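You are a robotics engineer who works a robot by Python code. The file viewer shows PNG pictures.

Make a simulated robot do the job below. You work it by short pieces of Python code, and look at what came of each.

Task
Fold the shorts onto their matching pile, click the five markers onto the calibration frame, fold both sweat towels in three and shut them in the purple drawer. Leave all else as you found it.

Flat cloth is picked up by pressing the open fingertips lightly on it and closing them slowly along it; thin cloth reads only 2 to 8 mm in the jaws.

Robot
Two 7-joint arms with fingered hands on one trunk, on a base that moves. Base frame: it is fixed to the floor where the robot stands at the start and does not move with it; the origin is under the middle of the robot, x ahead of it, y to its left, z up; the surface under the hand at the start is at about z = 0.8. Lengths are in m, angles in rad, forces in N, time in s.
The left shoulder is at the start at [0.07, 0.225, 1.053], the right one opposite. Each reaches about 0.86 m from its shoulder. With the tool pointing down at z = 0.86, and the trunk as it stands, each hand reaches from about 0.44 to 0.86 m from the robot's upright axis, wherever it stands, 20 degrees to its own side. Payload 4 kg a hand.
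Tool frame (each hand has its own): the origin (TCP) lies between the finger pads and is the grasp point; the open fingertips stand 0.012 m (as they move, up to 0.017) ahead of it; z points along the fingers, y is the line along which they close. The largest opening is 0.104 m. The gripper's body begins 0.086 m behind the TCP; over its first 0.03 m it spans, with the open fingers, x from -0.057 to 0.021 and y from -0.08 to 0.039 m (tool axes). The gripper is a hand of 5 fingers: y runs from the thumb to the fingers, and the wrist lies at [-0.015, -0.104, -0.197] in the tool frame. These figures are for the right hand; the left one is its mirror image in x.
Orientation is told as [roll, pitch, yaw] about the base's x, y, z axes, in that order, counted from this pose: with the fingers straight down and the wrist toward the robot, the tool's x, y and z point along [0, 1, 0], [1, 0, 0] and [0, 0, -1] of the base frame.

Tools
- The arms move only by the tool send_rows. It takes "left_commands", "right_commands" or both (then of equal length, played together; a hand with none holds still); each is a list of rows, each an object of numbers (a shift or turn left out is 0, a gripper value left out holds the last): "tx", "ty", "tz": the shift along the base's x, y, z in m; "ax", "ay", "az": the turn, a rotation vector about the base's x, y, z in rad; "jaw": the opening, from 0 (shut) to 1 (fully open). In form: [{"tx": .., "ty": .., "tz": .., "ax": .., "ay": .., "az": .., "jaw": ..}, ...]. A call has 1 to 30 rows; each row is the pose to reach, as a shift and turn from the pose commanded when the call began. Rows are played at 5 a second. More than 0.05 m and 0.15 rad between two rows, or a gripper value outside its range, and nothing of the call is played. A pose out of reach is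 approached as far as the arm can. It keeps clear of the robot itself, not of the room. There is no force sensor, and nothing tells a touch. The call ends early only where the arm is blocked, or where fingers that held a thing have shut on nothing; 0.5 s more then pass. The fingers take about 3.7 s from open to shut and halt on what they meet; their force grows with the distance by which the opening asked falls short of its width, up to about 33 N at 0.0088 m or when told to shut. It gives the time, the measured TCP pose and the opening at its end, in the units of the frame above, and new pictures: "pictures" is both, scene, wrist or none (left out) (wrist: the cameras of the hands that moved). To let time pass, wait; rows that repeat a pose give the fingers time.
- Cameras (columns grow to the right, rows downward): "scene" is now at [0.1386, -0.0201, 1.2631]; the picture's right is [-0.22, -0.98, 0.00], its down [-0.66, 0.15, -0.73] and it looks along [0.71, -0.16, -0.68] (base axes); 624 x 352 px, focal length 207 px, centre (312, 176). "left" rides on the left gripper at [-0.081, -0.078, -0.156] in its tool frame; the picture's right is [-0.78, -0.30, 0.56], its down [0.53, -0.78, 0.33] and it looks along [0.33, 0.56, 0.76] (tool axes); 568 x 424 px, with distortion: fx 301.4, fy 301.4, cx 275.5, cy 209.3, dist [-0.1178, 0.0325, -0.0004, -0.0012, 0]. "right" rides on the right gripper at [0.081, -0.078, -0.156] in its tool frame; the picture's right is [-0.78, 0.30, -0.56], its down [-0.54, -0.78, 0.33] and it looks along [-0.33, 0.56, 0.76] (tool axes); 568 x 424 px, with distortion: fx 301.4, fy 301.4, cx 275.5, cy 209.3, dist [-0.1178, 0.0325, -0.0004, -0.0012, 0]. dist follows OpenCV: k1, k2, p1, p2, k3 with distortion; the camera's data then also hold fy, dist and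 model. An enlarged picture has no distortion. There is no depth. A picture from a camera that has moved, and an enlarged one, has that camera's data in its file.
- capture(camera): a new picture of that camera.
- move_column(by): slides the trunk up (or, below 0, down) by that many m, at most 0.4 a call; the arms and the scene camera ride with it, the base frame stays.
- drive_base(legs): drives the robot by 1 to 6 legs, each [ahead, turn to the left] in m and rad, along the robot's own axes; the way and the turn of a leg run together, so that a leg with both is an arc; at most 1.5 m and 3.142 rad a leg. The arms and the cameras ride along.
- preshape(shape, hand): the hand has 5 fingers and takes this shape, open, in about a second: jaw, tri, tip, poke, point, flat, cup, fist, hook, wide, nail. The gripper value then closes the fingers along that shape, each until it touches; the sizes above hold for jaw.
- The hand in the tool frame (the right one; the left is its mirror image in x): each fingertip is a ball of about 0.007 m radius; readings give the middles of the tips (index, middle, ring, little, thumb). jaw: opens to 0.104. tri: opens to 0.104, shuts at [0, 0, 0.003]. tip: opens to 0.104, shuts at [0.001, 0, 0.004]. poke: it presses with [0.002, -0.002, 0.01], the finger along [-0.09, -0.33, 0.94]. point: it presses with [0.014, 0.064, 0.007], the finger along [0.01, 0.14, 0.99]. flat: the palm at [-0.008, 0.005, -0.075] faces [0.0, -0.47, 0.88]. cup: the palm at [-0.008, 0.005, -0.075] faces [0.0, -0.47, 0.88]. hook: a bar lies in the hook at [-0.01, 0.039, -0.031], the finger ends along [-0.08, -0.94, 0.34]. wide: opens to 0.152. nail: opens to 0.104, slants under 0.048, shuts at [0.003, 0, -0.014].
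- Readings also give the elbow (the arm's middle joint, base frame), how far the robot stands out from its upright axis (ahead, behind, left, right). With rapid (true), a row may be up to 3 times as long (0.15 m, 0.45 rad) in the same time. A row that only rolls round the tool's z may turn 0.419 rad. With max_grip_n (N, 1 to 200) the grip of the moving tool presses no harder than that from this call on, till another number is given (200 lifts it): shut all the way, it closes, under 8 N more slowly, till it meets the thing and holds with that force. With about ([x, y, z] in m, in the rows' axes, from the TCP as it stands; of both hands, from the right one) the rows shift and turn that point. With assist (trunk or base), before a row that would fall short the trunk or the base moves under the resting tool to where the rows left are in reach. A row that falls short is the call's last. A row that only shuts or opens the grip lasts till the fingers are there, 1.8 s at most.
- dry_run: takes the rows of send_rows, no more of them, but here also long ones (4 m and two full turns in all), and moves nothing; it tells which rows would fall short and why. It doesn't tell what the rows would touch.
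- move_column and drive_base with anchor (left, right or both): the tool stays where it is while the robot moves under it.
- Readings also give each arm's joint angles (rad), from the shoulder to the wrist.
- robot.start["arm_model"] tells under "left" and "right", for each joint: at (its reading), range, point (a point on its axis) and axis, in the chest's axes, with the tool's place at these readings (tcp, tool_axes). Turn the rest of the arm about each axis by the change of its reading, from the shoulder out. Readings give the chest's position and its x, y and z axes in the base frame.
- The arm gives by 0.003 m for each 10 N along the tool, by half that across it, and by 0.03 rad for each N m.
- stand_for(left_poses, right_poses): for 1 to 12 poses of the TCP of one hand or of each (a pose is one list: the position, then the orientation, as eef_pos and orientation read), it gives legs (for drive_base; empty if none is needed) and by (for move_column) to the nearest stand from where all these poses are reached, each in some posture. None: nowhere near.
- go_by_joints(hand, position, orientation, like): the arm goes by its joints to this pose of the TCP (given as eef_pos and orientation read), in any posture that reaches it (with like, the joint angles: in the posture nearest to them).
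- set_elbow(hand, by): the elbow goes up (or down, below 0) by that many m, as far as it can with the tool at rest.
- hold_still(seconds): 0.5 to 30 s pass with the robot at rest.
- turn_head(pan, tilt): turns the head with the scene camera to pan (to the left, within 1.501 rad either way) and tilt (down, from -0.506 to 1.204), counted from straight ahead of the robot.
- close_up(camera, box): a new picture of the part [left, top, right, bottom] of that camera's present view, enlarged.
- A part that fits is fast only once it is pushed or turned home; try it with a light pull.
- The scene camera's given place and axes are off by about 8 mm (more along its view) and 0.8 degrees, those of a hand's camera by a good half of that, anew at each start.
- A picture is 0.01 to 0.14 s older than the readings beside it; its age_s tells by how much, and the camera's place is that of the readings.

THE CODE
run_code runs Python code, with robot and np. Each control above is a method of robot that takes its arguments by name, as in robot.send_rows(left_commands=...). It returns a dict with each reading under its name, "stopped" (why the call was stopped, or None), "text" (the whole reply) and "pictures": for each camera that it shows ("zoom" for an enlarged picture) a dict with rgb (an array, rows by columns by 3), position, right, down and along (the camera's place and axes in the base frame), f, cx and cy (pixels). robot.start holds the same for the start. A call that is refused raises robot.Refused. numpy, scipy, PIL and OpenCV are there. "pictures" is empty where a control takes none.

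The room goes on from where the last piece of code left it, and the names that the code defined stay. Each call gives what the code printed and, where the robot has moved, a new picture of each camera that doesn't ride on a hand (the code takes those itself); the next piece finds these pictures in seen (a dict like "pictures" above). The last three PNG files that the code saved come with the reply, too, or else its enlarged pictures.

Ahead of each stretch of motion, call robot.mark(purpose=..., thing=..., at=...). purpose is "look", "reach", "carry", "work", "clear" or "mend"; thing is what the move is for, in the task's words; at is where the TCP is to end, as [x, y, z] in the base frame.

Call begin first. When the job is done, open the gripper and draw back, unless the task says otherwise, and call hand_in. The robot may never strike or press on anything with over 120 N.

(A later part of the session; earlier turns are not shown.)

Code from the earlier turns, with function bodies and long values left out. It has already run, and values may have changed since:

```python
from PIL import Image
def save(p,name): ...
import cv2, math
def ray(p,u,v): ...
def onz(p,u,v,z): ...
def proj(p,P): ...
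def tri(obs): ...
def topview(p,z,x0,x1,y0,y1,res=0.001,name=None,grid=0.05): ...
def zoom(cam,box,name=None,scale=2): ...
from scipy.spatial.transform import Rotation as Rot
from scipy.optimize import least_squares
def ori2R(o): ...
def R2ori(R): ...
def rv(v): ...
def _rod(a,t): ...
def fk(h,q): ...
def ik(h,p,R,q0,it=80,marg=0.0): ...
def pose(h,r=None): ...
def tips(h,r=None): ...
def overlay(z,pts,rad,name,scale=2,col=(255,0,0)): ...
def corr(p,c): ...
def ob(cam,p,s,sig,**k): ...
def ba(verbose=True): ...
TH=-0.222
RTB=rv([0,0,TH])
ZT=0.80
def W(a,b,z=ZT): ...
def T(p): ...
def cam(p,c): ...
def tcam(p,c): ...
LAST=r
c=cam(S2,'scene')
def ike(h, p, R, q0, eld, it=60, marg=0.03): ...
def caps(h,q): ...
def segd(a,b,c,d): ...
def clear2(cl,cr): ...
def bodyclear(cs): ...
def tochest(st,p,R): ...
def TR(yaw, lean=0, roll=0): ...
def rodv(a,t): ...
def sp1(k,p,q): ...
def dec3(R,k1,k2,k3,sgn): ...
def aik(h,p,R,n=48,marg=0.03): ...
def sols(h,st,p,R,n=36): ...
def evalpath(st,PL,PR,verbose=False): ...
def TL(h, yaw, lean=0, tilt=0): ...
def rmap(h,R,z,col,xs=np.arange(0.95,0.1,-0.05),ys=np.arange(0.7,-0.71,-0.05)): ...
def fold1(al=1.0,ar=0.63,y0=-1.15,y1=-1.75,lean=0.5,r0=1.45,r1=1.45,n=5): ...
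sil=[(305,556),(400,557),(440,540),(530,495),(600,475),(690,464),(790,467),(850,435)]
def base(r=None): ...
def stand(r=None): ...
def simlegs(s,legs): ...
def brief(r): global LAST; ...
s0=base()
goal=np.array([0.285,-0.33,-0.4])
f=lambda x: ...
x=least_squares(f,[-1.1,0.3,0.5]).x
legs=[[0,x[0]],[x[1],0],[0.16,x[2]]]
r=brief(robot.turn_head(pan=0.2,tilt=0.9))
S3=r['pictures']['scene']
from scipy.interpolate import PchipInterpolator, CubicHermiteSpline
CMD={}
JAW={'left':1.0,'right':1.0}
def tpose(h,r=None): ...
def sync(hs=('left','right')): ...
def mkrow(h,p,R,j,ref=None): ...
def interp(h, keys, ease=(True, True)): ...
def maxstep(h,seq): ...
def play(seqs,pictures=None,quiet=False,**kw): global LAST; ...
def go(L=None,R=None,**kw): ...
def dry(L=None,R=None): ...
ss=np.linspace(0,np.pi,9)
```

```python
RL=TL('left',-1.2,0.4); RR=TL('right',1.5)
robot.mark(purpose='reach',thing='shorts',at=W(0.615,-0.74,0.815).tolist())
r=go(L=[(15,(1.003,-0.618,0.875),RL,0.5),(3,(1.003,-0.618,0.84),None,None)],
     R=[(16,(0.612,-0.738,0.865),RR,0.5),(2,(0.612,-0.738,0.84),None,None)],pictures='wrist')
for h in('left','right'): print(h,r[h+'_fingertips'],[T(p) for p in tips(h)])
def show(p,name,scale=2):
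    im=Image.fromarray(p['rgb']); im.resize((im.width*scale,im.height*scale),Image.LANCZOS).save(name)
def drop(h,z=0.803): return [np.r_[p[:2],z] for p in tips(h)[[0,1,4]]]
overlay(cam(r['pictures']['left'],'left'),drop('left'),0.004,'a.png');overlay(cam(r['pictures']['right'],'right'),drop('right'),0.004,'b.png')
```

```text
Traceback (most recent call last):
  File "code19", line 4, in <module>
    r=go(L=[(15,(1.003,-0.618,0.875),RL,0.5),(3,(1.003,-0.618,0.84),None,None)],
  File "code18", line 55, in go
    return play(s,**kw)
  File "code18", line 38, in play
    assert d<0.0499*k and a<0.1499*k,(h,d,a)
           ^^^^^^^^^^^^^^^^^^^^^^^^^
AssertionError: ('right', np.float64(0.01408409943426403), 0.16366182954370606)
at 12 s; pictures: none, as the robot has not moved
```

```python
def go(L=None,R=None,**kw):
    k=3 if kw.get('rapid') else 1
    for f in np.arange(1,4,0.08):
        s={}
        for h,K in(('left',L),('right',R)):
            if K:
                tt=np.round(np.cumsum([q[0] for q in K])*f).astype(int); nn=np.maximum(1,np.diff(np.r_[0,tt]))
                s[h]=interp(h,[(int(n),*q[1:]) for n,q in zip(nn,K)])
        if all(maxstep(h,s[h])[0]<0.049*k and maxstep(h,s[h])[1]<0.148*k for h in s): break
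    return play(s,**kw)
def show(p,name,scale=2):
    im=Image.fromarray(p['rgb']); im.resize((im.width*scale,im.height*scale),Image.LANCZOS).save(name)
def drop(h,z=0.803): return [np.r_[p[:2],z] for p in tips(h)[[0,1,4]]]
r=go(L=[(15,(1.003,-0.618,0.875),RL,0.5),(3,(1.003,-0.618,0.84),None,None)],
     R=[(16,(0.612,-0.738,0.865),RR,0.5),(2,(0.612,-0.738,0.84),None,None)],pictures='wrist')
for h in('left','right'): print(h,r[h+'_fingertips'],[T(p) for p in tips(h)])
overlay(cam(r['pictures']['left'],'left'),drop('left'),0.004,'a.png');overlay(cam(r['pictures']['right'],'right'),drop('right'),0.004,'b.png')
```

```text
t 17.0 stop None base [ 0.2868 -0.3242 -0.392 ] col 0.040
 left [ 1.003  -0.6183  0.84  ] ori [ 0.398  0.    -1.197] gap 0.0515 elbow [ 0.72 -0.29  1.02] q [ 1.32 -0.02 -1.13  0.66  0.82 -0.92 -0.25]
 right [ 0.612  -0.7378  0.8397] ori [ 0.004 -0.004  1.5  ] gap 0.0518 elbow [ 0.32 -0.85  0.94] q [ 0.75  0.87 -0.56  1.69  1.74 -1.75 -1.24]
left joints allow a turn about the tool's z of: [0.175, -1.222] right joints allow a turn about the tool's z of: [3.665, -2.094]
   left err [-0.  -0.3  0. ] mm [-0.001  0.002  0.003] gap 0.0515
   right err [-0.   0.2 -0.3] mm [0.004 0.004 0.   ] gap 0.0518
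left [[-0.0063, 0.0331, 0.0041], [0.0107, 0.0336, 0.0039], [0.0267, 0.034, 0.0004], [0.0431, 0.0355, -0.0119], [0.0004, -0.0343, 0.0027]] [array([ 1.0111, -0.6507,  0.8338]), array([ 1.0258, -0.6455,  0.8406]), array([ 1.0384, -0.6409,  0.85  ]), array([ 1.0486, -0.6386,  0.8677]), array([ 0.9918, -0.5859,  0.8377])]
right [[0.0059, 0.033, 0.0042], [-0.0113, 0.0331, 0.0044], [-0.0272, 0.0341, 0.0001], [-0.0435, 0.0348, -0.0117], [-0.0004, -0.034, 0.0029]] [array([ 0.6084, -0.7044,  0.8357]), array([ 0.6256, -0.7055,  0.8354]), array([ 0.6415, -0.7057,  0.8396]), array([ 0.6579, -0.7062,  0.8514]), array([ 0.6099, -0.7717,  0.8367])]
at 17 s; pictures: scene, a.png, b.png
```

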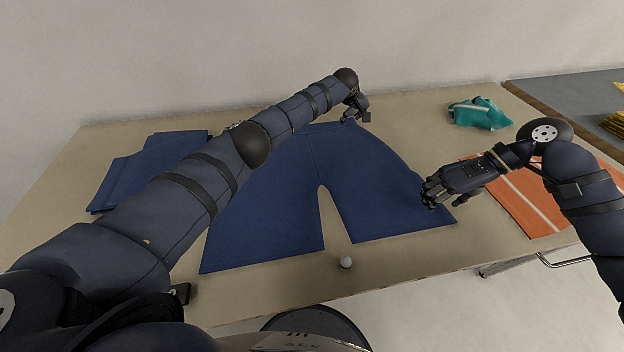

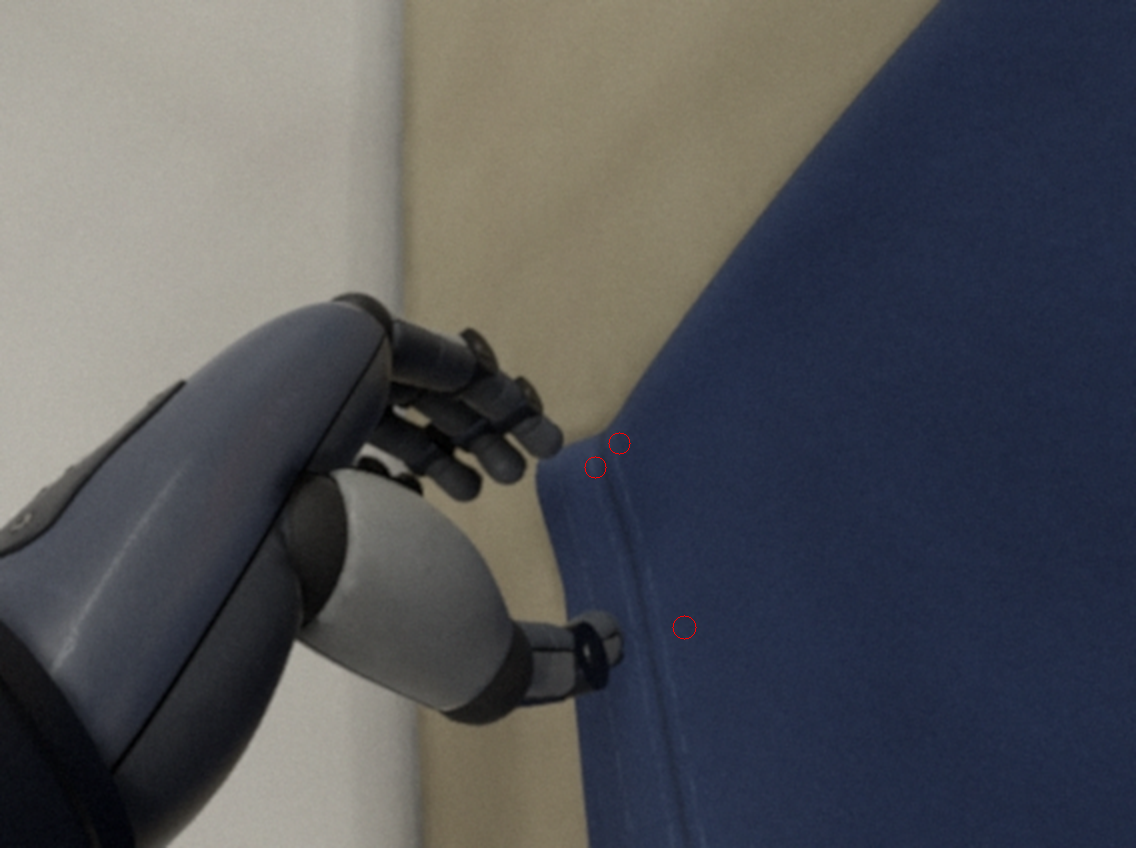

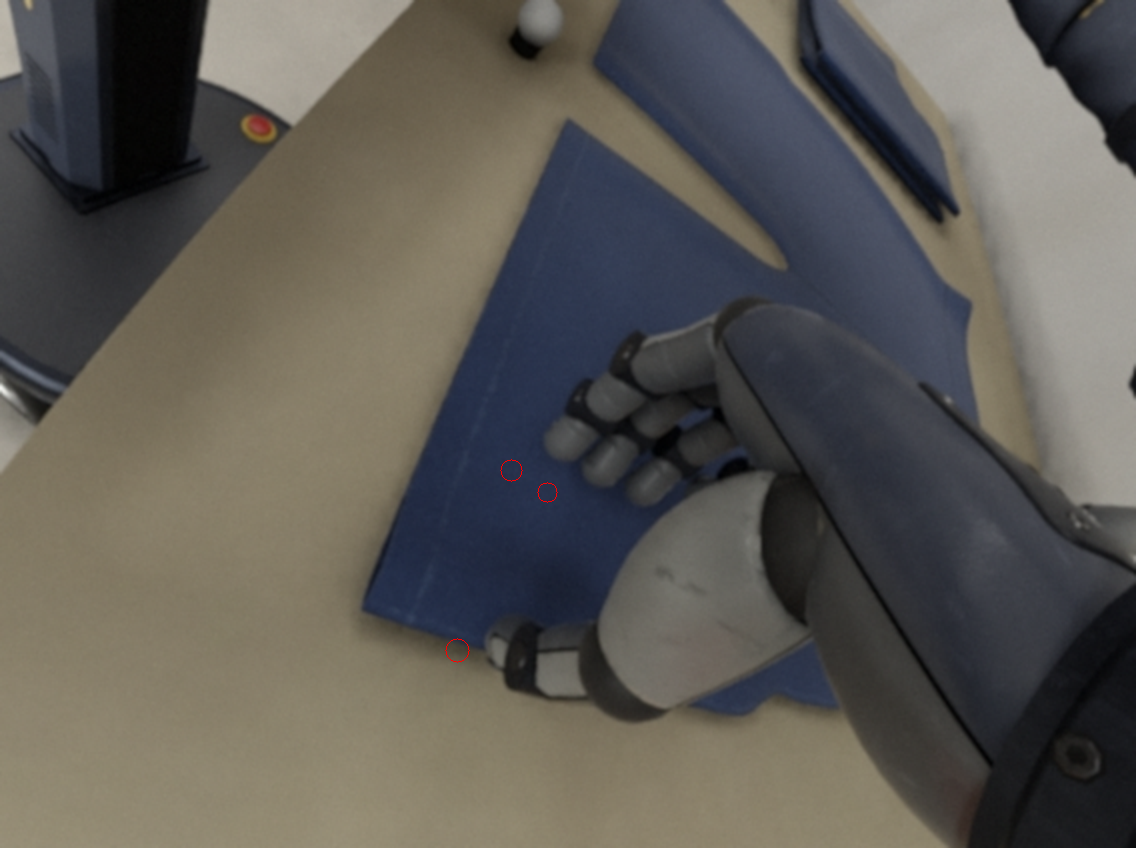

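```python
RR=TL('right',1.5,0,0.035)
r=go(L=[(4,(1.005,-0.619,0.8175),None,None)],R=[(4,(0.612,-0.736,0.8145),RR,None)],quiet=True)
def tipz(h): return np.round((tips(h)[:,2]-0.007-ZT)*1000,1)
print(tipz('left'),tipz('right'))
for i in range(2):
    r=go(L=[(1,CMD['left'][0]-[0,0,0.0022],None,None)],R=[(1,CMD['right'][0]-[0,0,0.0022],None,None)],quiet=True)
    print(CMD['left'][0][2],CMD['right'][0][2],tipz('left'),tipz('right'),r['time_s'])
    print(r['left_fingertips'],r['right_fingertips'])
show(robot.capture(camera='left')['pictures']['left'],'a.png');show(robot.capture(camera='right')['pictures']['right'],'b.png')
```

```text
left err [-0.3 -0.3 -0.1] mm [-0.003  0.003  0.005] gap 0.0515
   right err [-0.  -0.1  0.2] mm [0.    0.002 0.   ] gap 0.0518
[ 4.3 11.  20.4 38.1  8. ] [ 4.7  4.4  8.7 20.5  3.6]
   left err [-0.3 -0.5  0.5] mm [-0.003  0.003  0.003] gap 0.0515
   right err [ 0.1 -0.1  0.9] mm [-0.002  0.002 -0.001] gap 0.0518
0.8153 0.8123 [ 2.7  9.4 18.8 36.5  6.4] [ 3.1  2.9  7.2 19.   2.2] 18.6
[[-0.0063, 0.0331, 0.0041], [0.0107, 0.0336, 0.0039], [0.0267, 0.034, 0.0004], [0.0431, 0.0355, -0.0119], [0.0004, -0.0343, 0.0027]] [[0.0059, 0.033, 0.0042], [-0.0113, 0.0331, 0.0044], [-0.0272, 0.0341, 0.0001], [-0.0435, 0.0348, -0.0117], [-0.0004, -0.034, 0.0029]]
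   left err [-0.8 -0.3  1.7] mm [-0.004  0.003  0.003] gap 0.0515
   right err [0.1 0.  2.7] mm [-0.005 -0.002 -0.   ] gap 0.0522
0.8131 0.8101 [ 1.7  8.4 17.8 35.5  5.4] [ 2.6  2.4  6.8 18.6  1.9] 19.3
[[-0.0063, 0.0331, 0.0041], [0.0107, 0.0336, 0.0039], [0.0267, 0.034, 0.0004], [0.0431, 0.0355, -0.0119], [0.0004, -0.0343, 0.0027]] [[0.0059, 0.033, 0.0042], [-0.0113, 0.0331, 0.0044], [-0.0272, 0.0341, 0.0001], [-0.0435, 0.0348, -0.0117], [-0.0004, -0.034, 0.0029]]
at 19 s; pictures: scene, a.png, b.png
```

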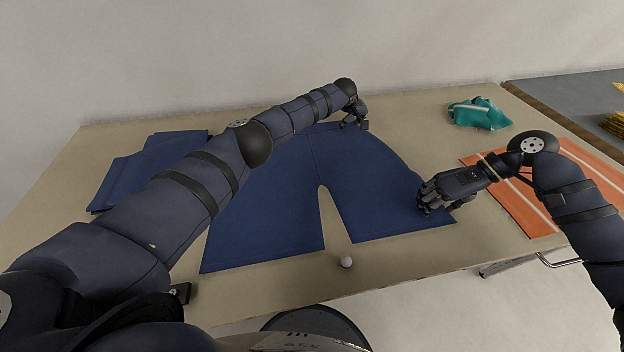

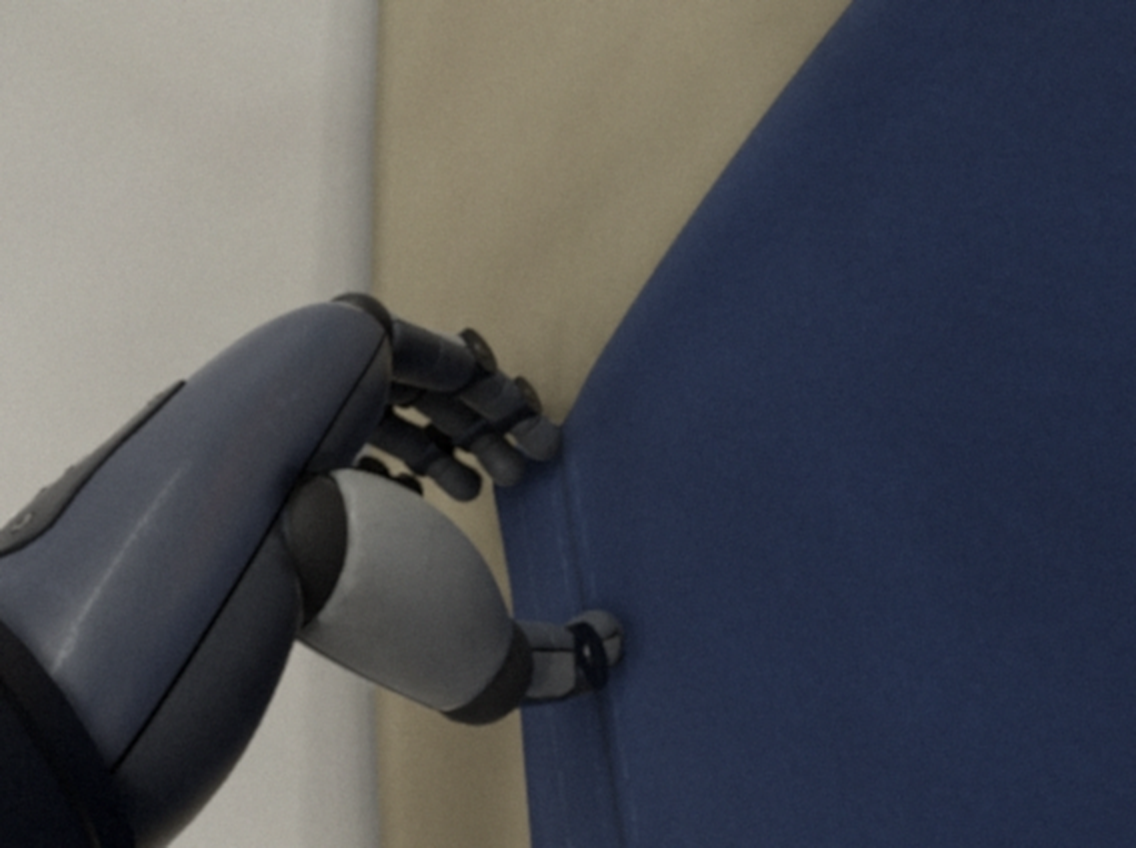

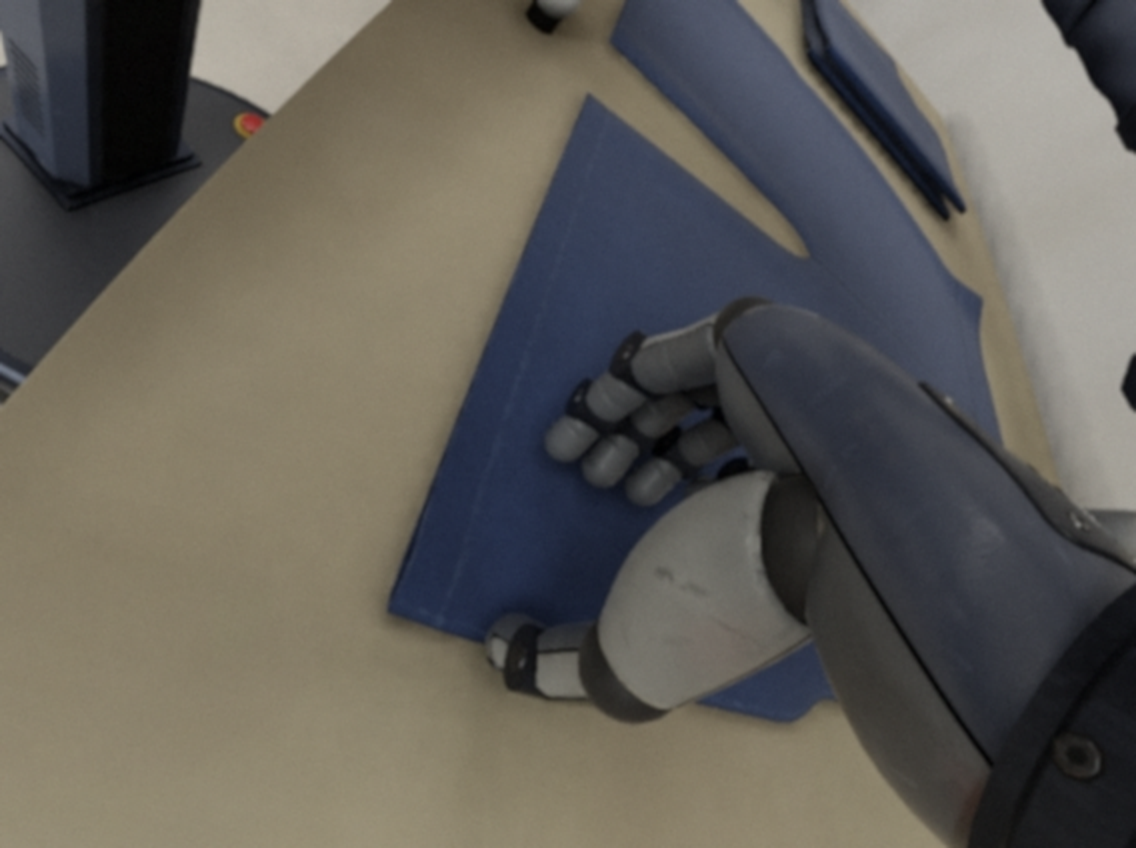

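```python
robot.mark(purpose='work',thing='shorts',at=W(0.612,-0.724,0.811).tolist())
RL=TL('left',-1.2,0.4,0.04)
r=go(L=[(2,(1.005,-0.619,0.8125),RL,0.47),(12,(1.001,-0.608,0.8115),None,0.0),(2,None,None,None)],
     R=[(2,(0.612,-0.736,0.8112),None,0.47),(12,(0.612,-0.724,0.811),None,0.0),(2,None,None,None)],pictures='wrist')
print(tipz('left'),tipz('right'));print(r['left_fingertips'],r['right_fingertips'])
show(r['pictures']['left'],'a.png');show(r['pictures']['right'],'b.png')
```

```text
t 24.4 stop None base [ 0.2868 -0.3242 -0.392 ] col 0.040
 left [ 1.0001 -0.6083  0.8161] ori [ 0.4   -0.045 -1.218] gap 0.0050 elbow [ 0.74 -0.26  1.01] q [ 1.31  0.07 -1.31  0.77  0.92 -0.81 -0.16]
 right [ 0.6115 -0.7232  0.8133] ori [ 0.    -0.035  1.501] gap 0.0047 elbow [ 0.32 -0.84  0.93] q [ 0.69  0.86 -0.57  1.69  1.73 -1.69 -1.28]
left joints allow a turn about the tool's z of: [0.349, -1.396] right joints allow a turn about the tool's z of: [3.665, -2.094]
   left err [-0.9 -0.3  4.6] mm [-0.008 -0.003 -0.002] gap 0.005
   right err [-0.5  0.8  2.3] mm [ 0.    -0.     0.001] gap 0.0047
[ 2.9 11.9 20.  37.3 11. ] [ 2.9  4.2  7.5 18.3  7.8]
[[-0.009, 0.0126, 0.0035], [0.0101, 0.0071, 0.0016], [0.0265, 0.0073, -0.0003], [0.0429, 0.0093, -0.0121], [-0.0018, 0.0057, -0.0025]] [[0.0084, 0.0127, 0.0038], [-0.0113, 0.0091, 0.0024], [-0.0267, 0.0062, -0.001], [-0.0431, 0.0077, -0.0117], [0.0009, 0.0021, -0.0014]]
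at 25 s; pictures: scene, a.png, b.png
```

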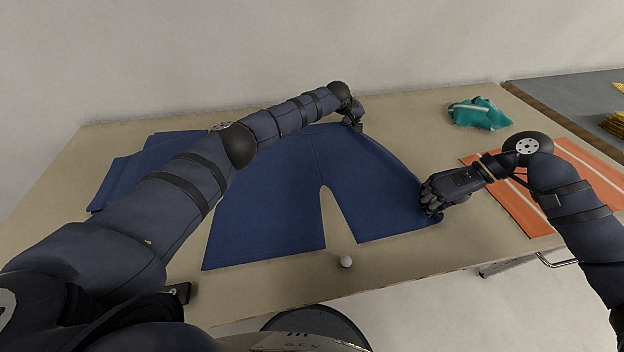

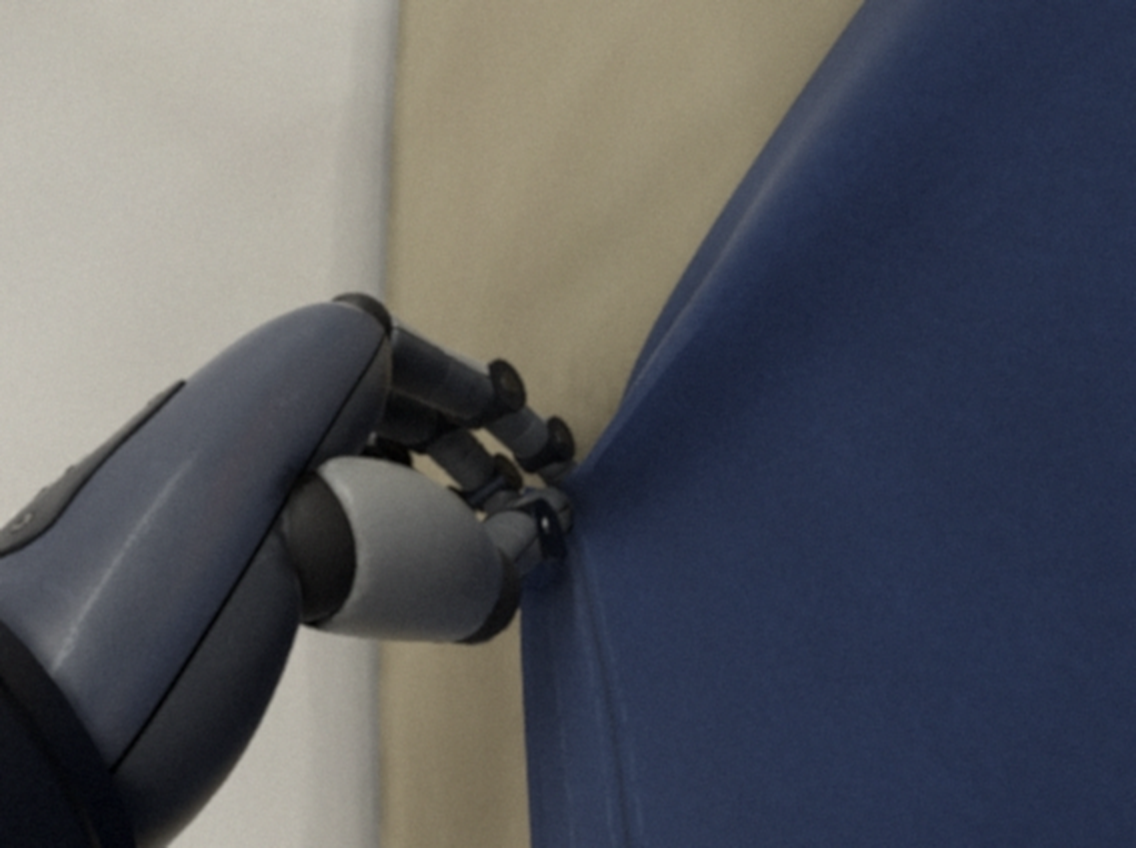

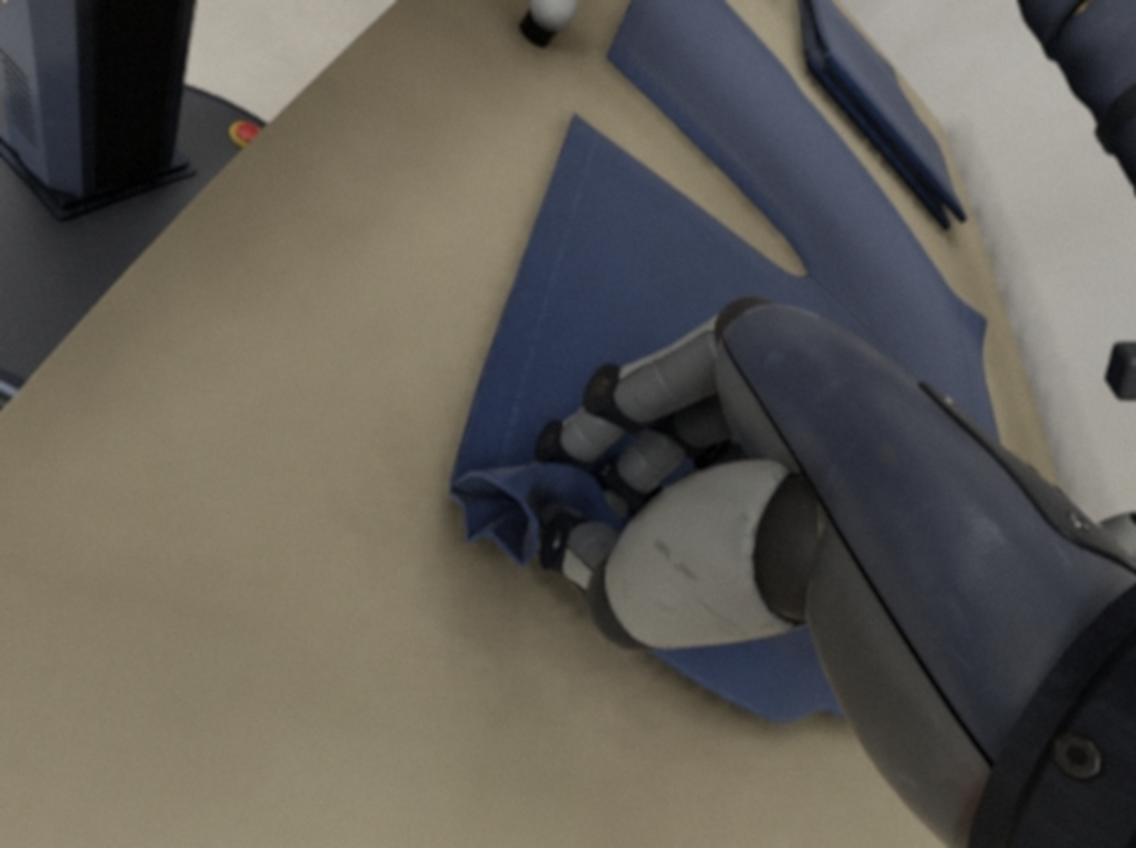

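```python
def arcL(s): return ((1.001,-0.458-0.15*math.cos(s),0.815+0.115*math.sin(s)),TL('left',-1.2-0.6*s/np.pi,0.4))
def arcR(s): return ((0.614,-0.458-0.262*math.cos(s),0.815+0.2*math.sin(s)),TL('right',1.5))
robot.mark(purpose='work',thing='shorts',at=W(0.614,-0.2,0.825).tolist())
r=go(L=[(3,*arcL(s),None) for s in (0.3,0.65,1.0)],R=[(3,*arcR(s),None) for s in (0.3,0.65,1.0)],pictures='wrist')
show(r['pictures']['left'],'a.png');show(r['pictures']['right'],'b.png')
zoom('scene',[180,70,480,300],'c.png')
```

```text
t 27.2 stop None base [ 0.2868 -0.3242 -0.392 ] col 0.041
 left [ 1.0008 -0.5398  0.9118] ori [ 0.4    0.002 -1.392] gap 0.0032 elbow [ 0.76 -0.19  1.04] q [ 1.4   0.32 -1.2   1.08  1.13 -1.03 -0.41]
 right [ 0.6142 -0.5996  0.9832] ori [ 0.005 -0.002  1.503] gap 0.0040 elbow [ 0.42 -0.84  0.99] q [ 1.11  0.68 -0.66  1.95  1.89 -1.76 -0.64]
left joints allow a turn about the tool's z of: [0.698, -2.269] right joints allow a turn about the tool's z of: [4.014, -2.443]
   left err [-0.2 -0.7  0. ] mm [ 0.002  0.    -0.001] gap 0.0032
   right err [ 0.2 -0.  -0.1] mm [0.002 0.005 0.003] gap 0.004
at 28 s; pictures: scene, a.png, b.png, c.png
```

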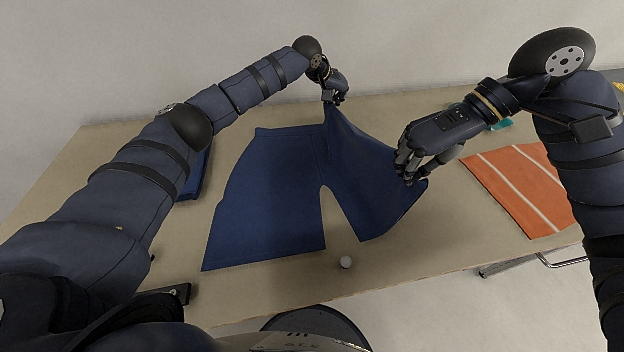

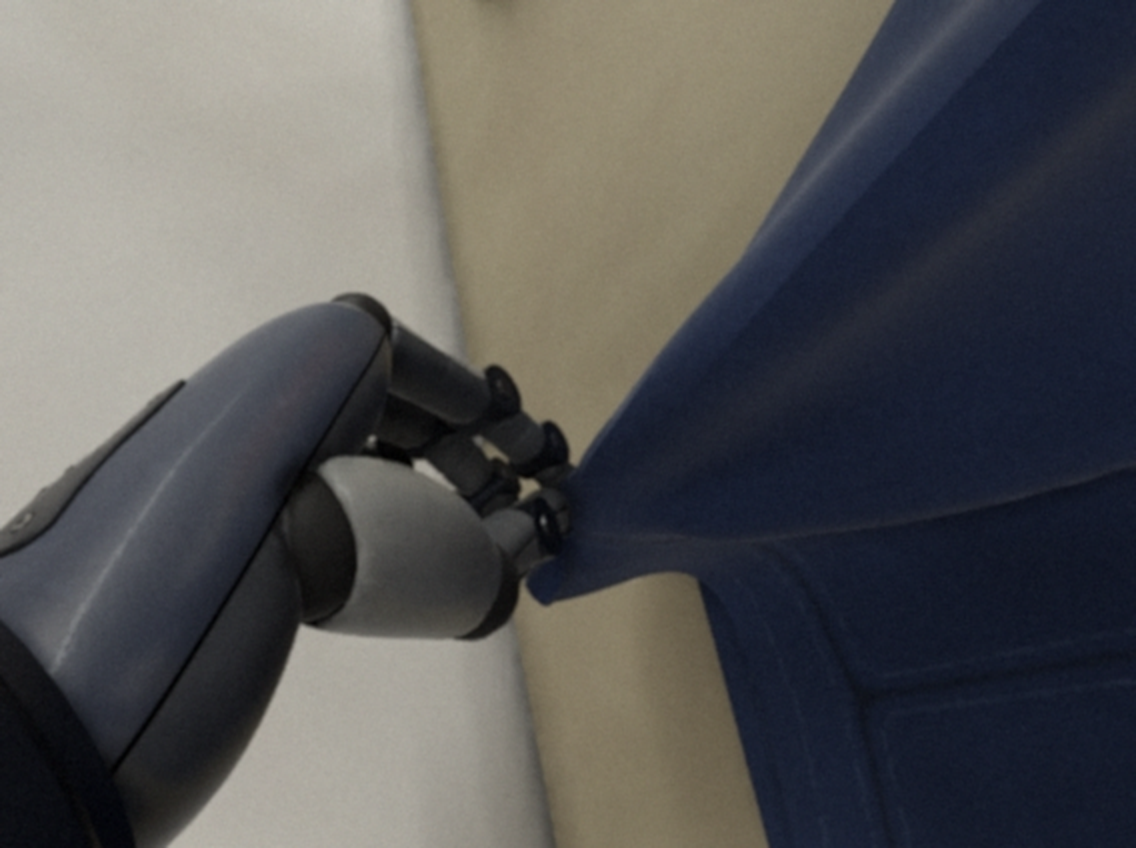

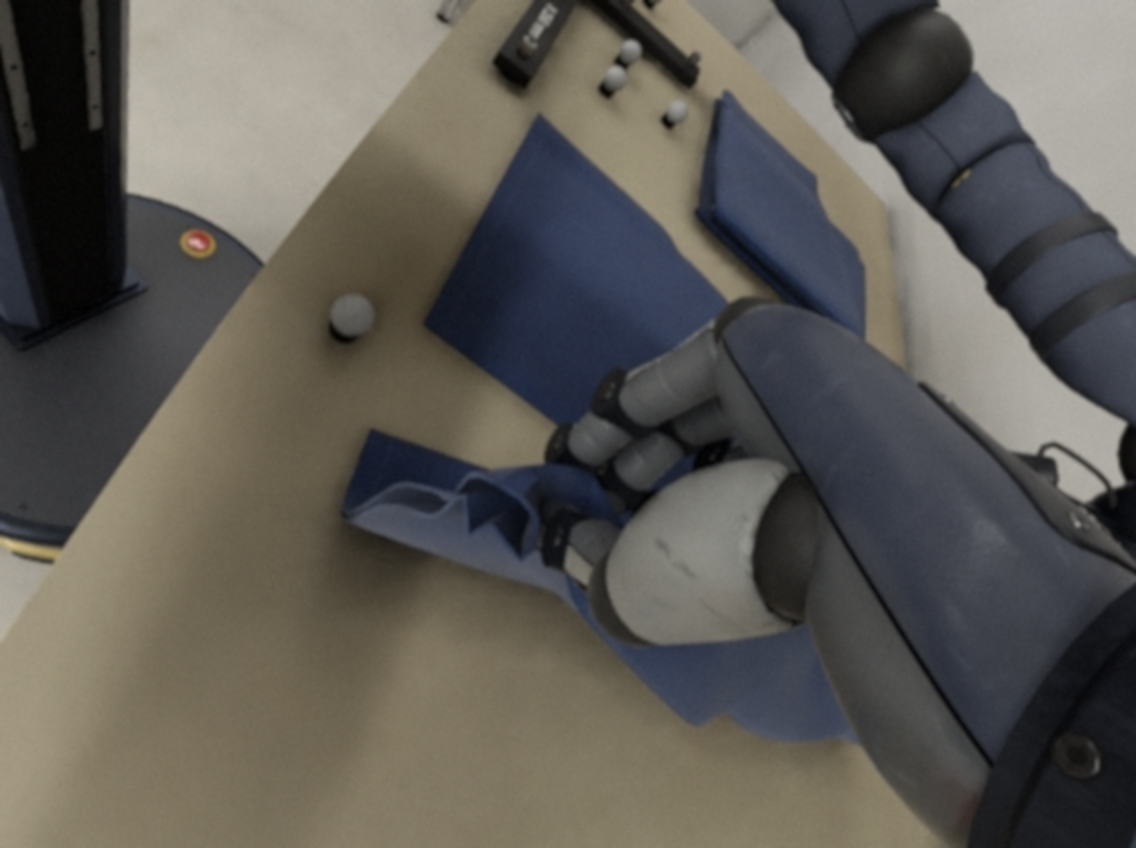

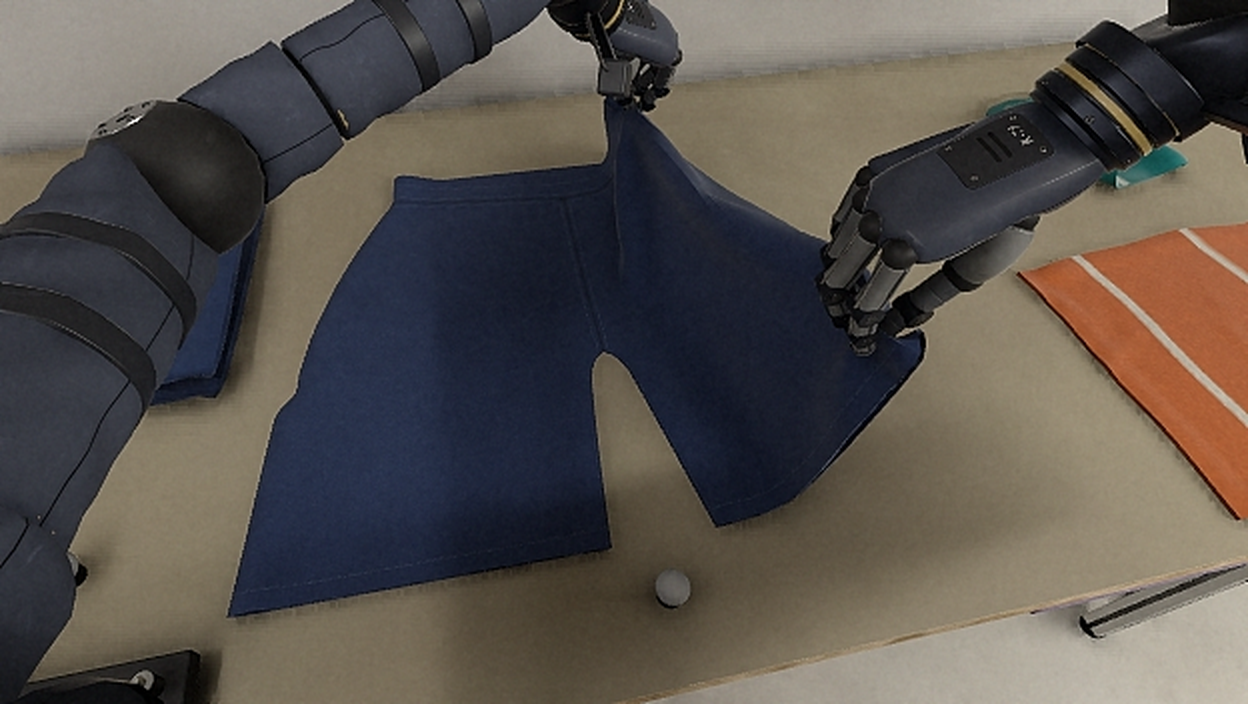

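```python
def sm(x): x=np.clip(x,0,1); return x*x*(3-2*x)
def arcL(s,tl=0.5):
    k=sm((s-1.2)/1.9); return ((1.001,-0.458-0.147*math.cos(s),0.82+0.122*math.sin(s)),TL('left',-1.2-0.55*s/np.pi,0.4-0.3*k,tl*k))
def arcR(s,tl=-0.25):
    k=sm((s-1.5)/1.6); return ((0.614,-0.462-0.25*math.cos(s),0.82+0.228*math.sin(s)),TL('right',1.5,0,tl*k))
ss=[1.3,1.6,1.9,2.2,2.5,2.8,3.05,3.14]
for tl in(-0.15,-0.3):
    PL=[arcL(s) for s in ss];PR=[arcR(s,tl) for s in ss]
    PL.append((np.array(PL[-1][0])+[0,0.05,0.0],PL[-1][1]));PR.append((np.array(PR[-1][0])+[0,0.05,0.0],TL('right',1.5)))
    evalpath(stand(),PL,PR,True); dry(PL,PR)
```

```text
[ 0.185  0.199  0.552 11.   ] [ 1.47  0.46 -1.29  1.19  1.29 -1.02 -0.45] [ 1.62  0.71 -1.16  1.96  2.13 -1.41 -0.56]
[0.187 0.147 0.539 9.   ] [ 1.45  0.6  -1.26  1.27  1.44 -1.   -0.59] [ 1.7   0.54 -1.22  1.97  2.09 -1.31 -0.38]
[ 0.188  0.104  0.536 12.   ] [ 1.4   0.73 -1.21  1.29  1.68 -0.97 -0.83] [ 1.72  0.33 -1.26  1.96  1.97 -1.23 -0.22]
[ 0.139  0.079  0.547 14.   ] [ 1.32  0.81 -1.17  1.22  1.96 -0.99 -1.11] [ 1.67  0.12 -1.3   1.91  1.81 -1.22 -0.07]
[ 0.09   0.074  0.569 11.   ] [ 1.24  0.83 -1.13  1.09  2.21 -1.08 -1.37] [ 1.43 -0.1  -1.25  1.83  1.51 -1.39  0.01]
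[ 0.063  0.079  0.594 11.   ] [ 1.19  0.8  -1.13  0.9   2.37 -1.21 -1.57] [ 1.25 -0.21 -1.31  1.76  1.31 -1.43 -0.01]
[ 0.064  0.083  0.613 10.   ] [ 1.16  0.73 -1.14  0.73  2.43 -1.32 -1.7 ] [ 1.08 -0.25 -1.36  1.71  1.15 -1.44 -0.08]
[0.068 0.083 0.618 8.   ] [ 1.16  0.7  -1.15  0.67  2.43 -1.35 -1.75] [ 1.01 -0.24 -1.37  1.69  1.09 -1.44 -0.11]
[0.055 0.089 0.621 7.   ] [ 1.15  0.76 -1.13  0.63  2.44 -1.44 -1.8 ] [ 0.96 -0.29 -1.38  1.64  1.05 -1.29 -0.13]
every row is in reach
left fingertips at the last pose, as now bent (base frame): [[0.906, -0.485, 0.821], [0.927, -0.486, 0.823], [0.942, -0.489, 0.825], [0.956, -0.491, 0.838], [0.916, -0.478, 0.824]]
right fingertips at the last pose, as now bent (base frame): [[0.56, -0.278, 0.816], [0.576, -0.287, 0.818], [0.591, -0.295, 0.82], [0.606, -0.299, 0.833], [0.562, -0.291, 0.822]]
[ 0.185  0.199  0.552 11.   ] [ 1.47  0.46 -1.29  1.19  1.29 -1.02 -0.45] [ 1.62  0.71 -1.16  1.96  2.13 -1.41 -0.56]
[0.187 0.146 0.539 9.   ] [ 1.45  0.6  -1.26  1.27  1.44 -1.   -0.59] [ 1.7   0.54 -1.22  1.97  2.09 -1.31 -0.38]
[ 0.188  0.102  0.536 12.   ] [ 1.4   0.73 -1.21  1.29  1.68 -0.97 -0.83] [ 1.73  0.32 -1.26  1.95  1.97 -1.25 -0.21]
[ 0.134  0.078  0.547 13.   ] [ 1.32  0.81 -1.17  1.22  1.96 -0.99 -1.11] [ 1.69  0.08 -1.3   1.88  1.8  -1.28 -0.06]
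[ 0.082  0.076  0.569 10.   ] [ 1.24  0.83 -1.13  1.09  2.21 -1.08 -1.37] [ 1.45 -0.17 -1.25  1.77  1.51 -1.49  0.02]
[0.051 0.086 0.594 7.   ] [ 1.19  0.8  -1.13  0.9   2.37 -1.21 -1.57] [ 1.27 -0.3  -1.31  1.67  1.31 -1.56 -0.  ]
[0.045 0.092 0.613 4.   ] [ 1.16  0.73 -1.14  0.73  2.43 -1.32 -1.7 ] [ 1.21 -0.32 -1.44  1.61  1.24 -1.47 -0.02]
[0.046 0.092 0.618 4.   ] [ 1.16  0.7  -1.15  0.67  2.43 -1.35 -1.75] [ 1.15 -0.32 -1.45  1.6   1.18 -1.48 -0.05]
[0.055 0.089 0.621 7.   ] [ 1.15  0.76 -1.13  0.63  2.44 -1.44 -1.8 ] [ 0.96 -0.29 -1.38  1.64  1.05 -1.29 -0.13]
every row is in reach
left fingertips at the last pose, as now bent (base frame): [[0.906, -0.485, 0.821], [0.927, -0.486, 0.823], [0.942, -0.489, 0.825], [0.956, -0.491, 0.838], [0.916, -0.478, 0.824]]
right fingertips at the last pose, as now bent (base frame): [[0.56, -0.278, 0.816], [0.576, -0.287, 0.818], [0.591, -0.295, 0.82], [0.606, -0.299, 0.833], [0.562, -0.291, 0.822]]
at 28 s; pictures: scene
```

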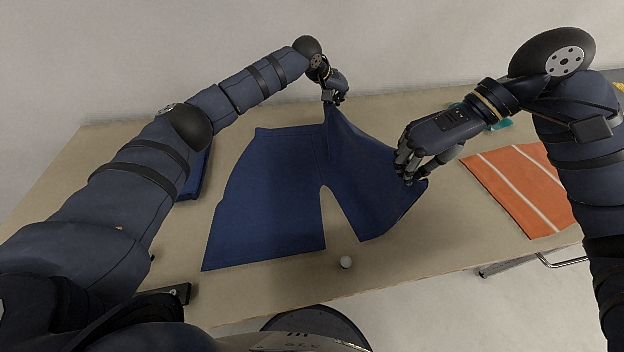

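```python
ss=[1.3,1.6,1.9,2.2]
r=go(L=[(3,*arcL(s),None) for s in ss],R=[(3,*arcR(s,-0.2),None) for s in ss],pictures='wrist')
show(r['pictures']['left'],'a.png');show(r['pictures']['right'],'b.png')
zoom('scene',[150,70,450,320],'c.png')
```

```text
t 31.3 stop None base [ 0.2868 -0.3242 -0.392 ] col 0.041
 left [ 1.0013 -0.3718  0.9192] ori [ 0.248 -0.262 -1.649] gap 0.0029 elbow [ 0.74 -0.04  1.01] q [ 1.17  0.76 -0.89  1.23  1.77 -1.11 -1.06]
 right [ 0.6139 -0.3156  1.0043] ori [0.002 0.08  1.5  ] gap 0.0040 elbow [ 0.58 -0.68  1.07] q [ 1.47  0.02 -1.11  1.9   1.64 -1.48 -0.03]
left joints allow a turn about the tool's z of: [1.222, -4.189] right joints allow a turn about the tool's z of: [2.094, -1.745]
   left err [ 0.3 -0.3  0.6] mm [-0.    -0.001  0.002] gap 0.0029
   right err [-0.1 -0.7 -0. ] mm [ 0.001  0.002 -0.   ] gap 0.004
at 32 s; pictures: scene, a.png, b.png, c.png
```

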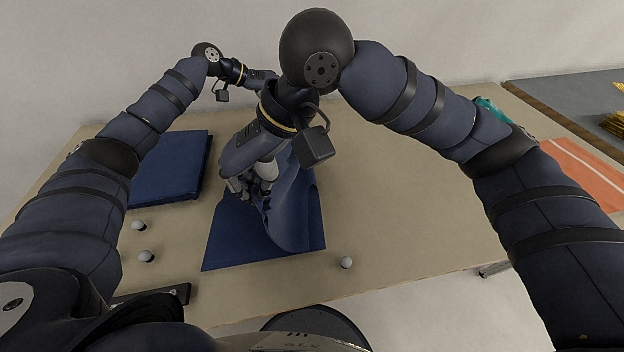

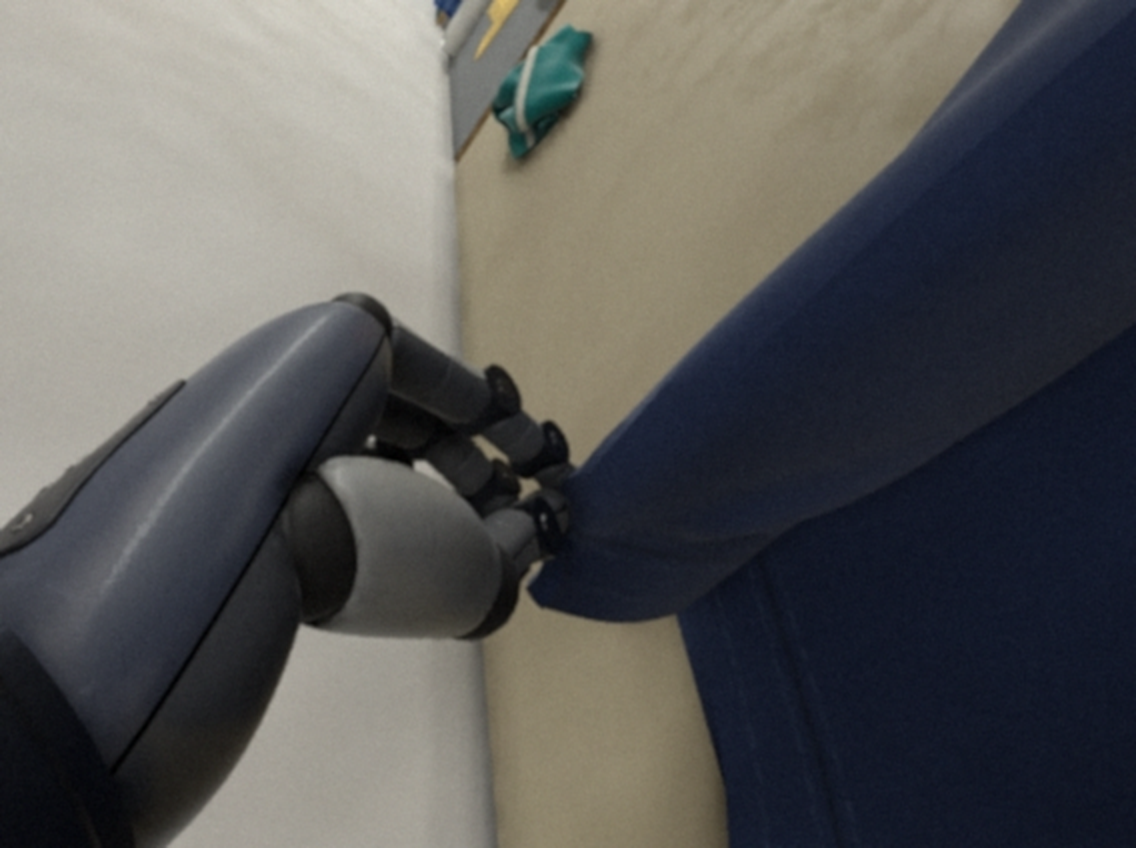

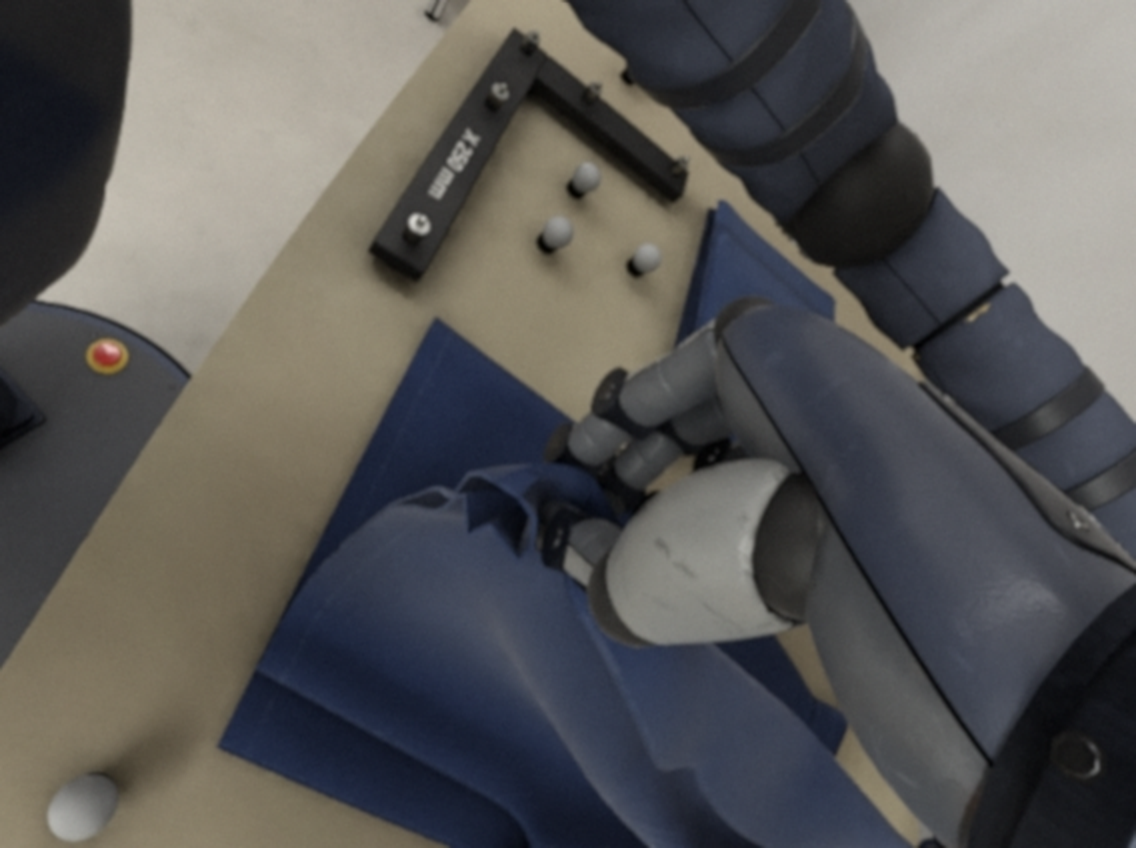

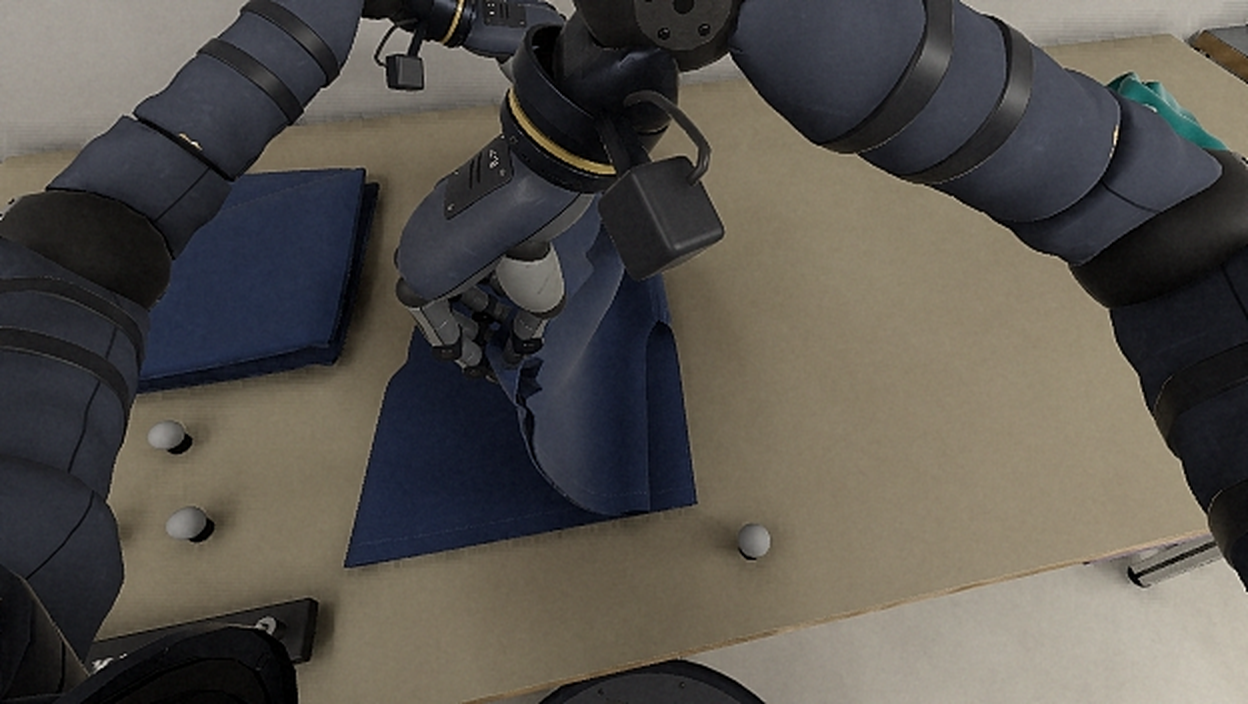

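```python
r=go(L=[(3,*arcL(2.5),None),(3,*arcL(2.8),None),(3,*arcL(3.05),None)],
     R=[(3,(0.614,-0.262,0.945),arcR(2.5,-0.2)[1],None),(3,(0.614,-0.222,0.885),arcR(2.8,-0.2)[1],None),(3,(0.614,-0.202,0.835),arcR(3.1,-0.2)[1],None)],pictures='wrist')
show(r['pictures']['left'],'a.png');show(r['pictures']['right'],'b.png')
zoom('scene',[130,70,430,320],'c.png')
```

```text
t 34.4 stop None base [ 0.2868 -0.3242 -0.392 ] col 0.043
 left [ 1.0007 -0.3113  0.8312] ori [ 0.115 -0.496 -1.789] gap 0.0029 elbow [ 0.73 -0.05  0.97] q [ 1.04  0.68 -0.78  0.74  2.12 -1.4  -1.63]
 right [ 0.6137 -0.2016  0.8344] ori [0.002 0.204 1.5  ] gap 0.0040 elbow [ 0.59 -0.57  1.05] q [ 1.44 -0.29 -1.63  1.64  1.43 -1.12  0.04]
left joints allow a turn about the tool's z of: [0.349, -1.047] right joints allow a turn about the tool's z of: [0.698, -0.524]
   left err [-0.3  0.3  0. ] mm [ 0.    -0.001 -0.   ] gap 0.0029
   right err [-0.3  0.4 -0.6] mm [-0.004  0.002 -0.   ] gap 0.004
at 34 s; pictures: scene, a.png, b.png, c.png
```

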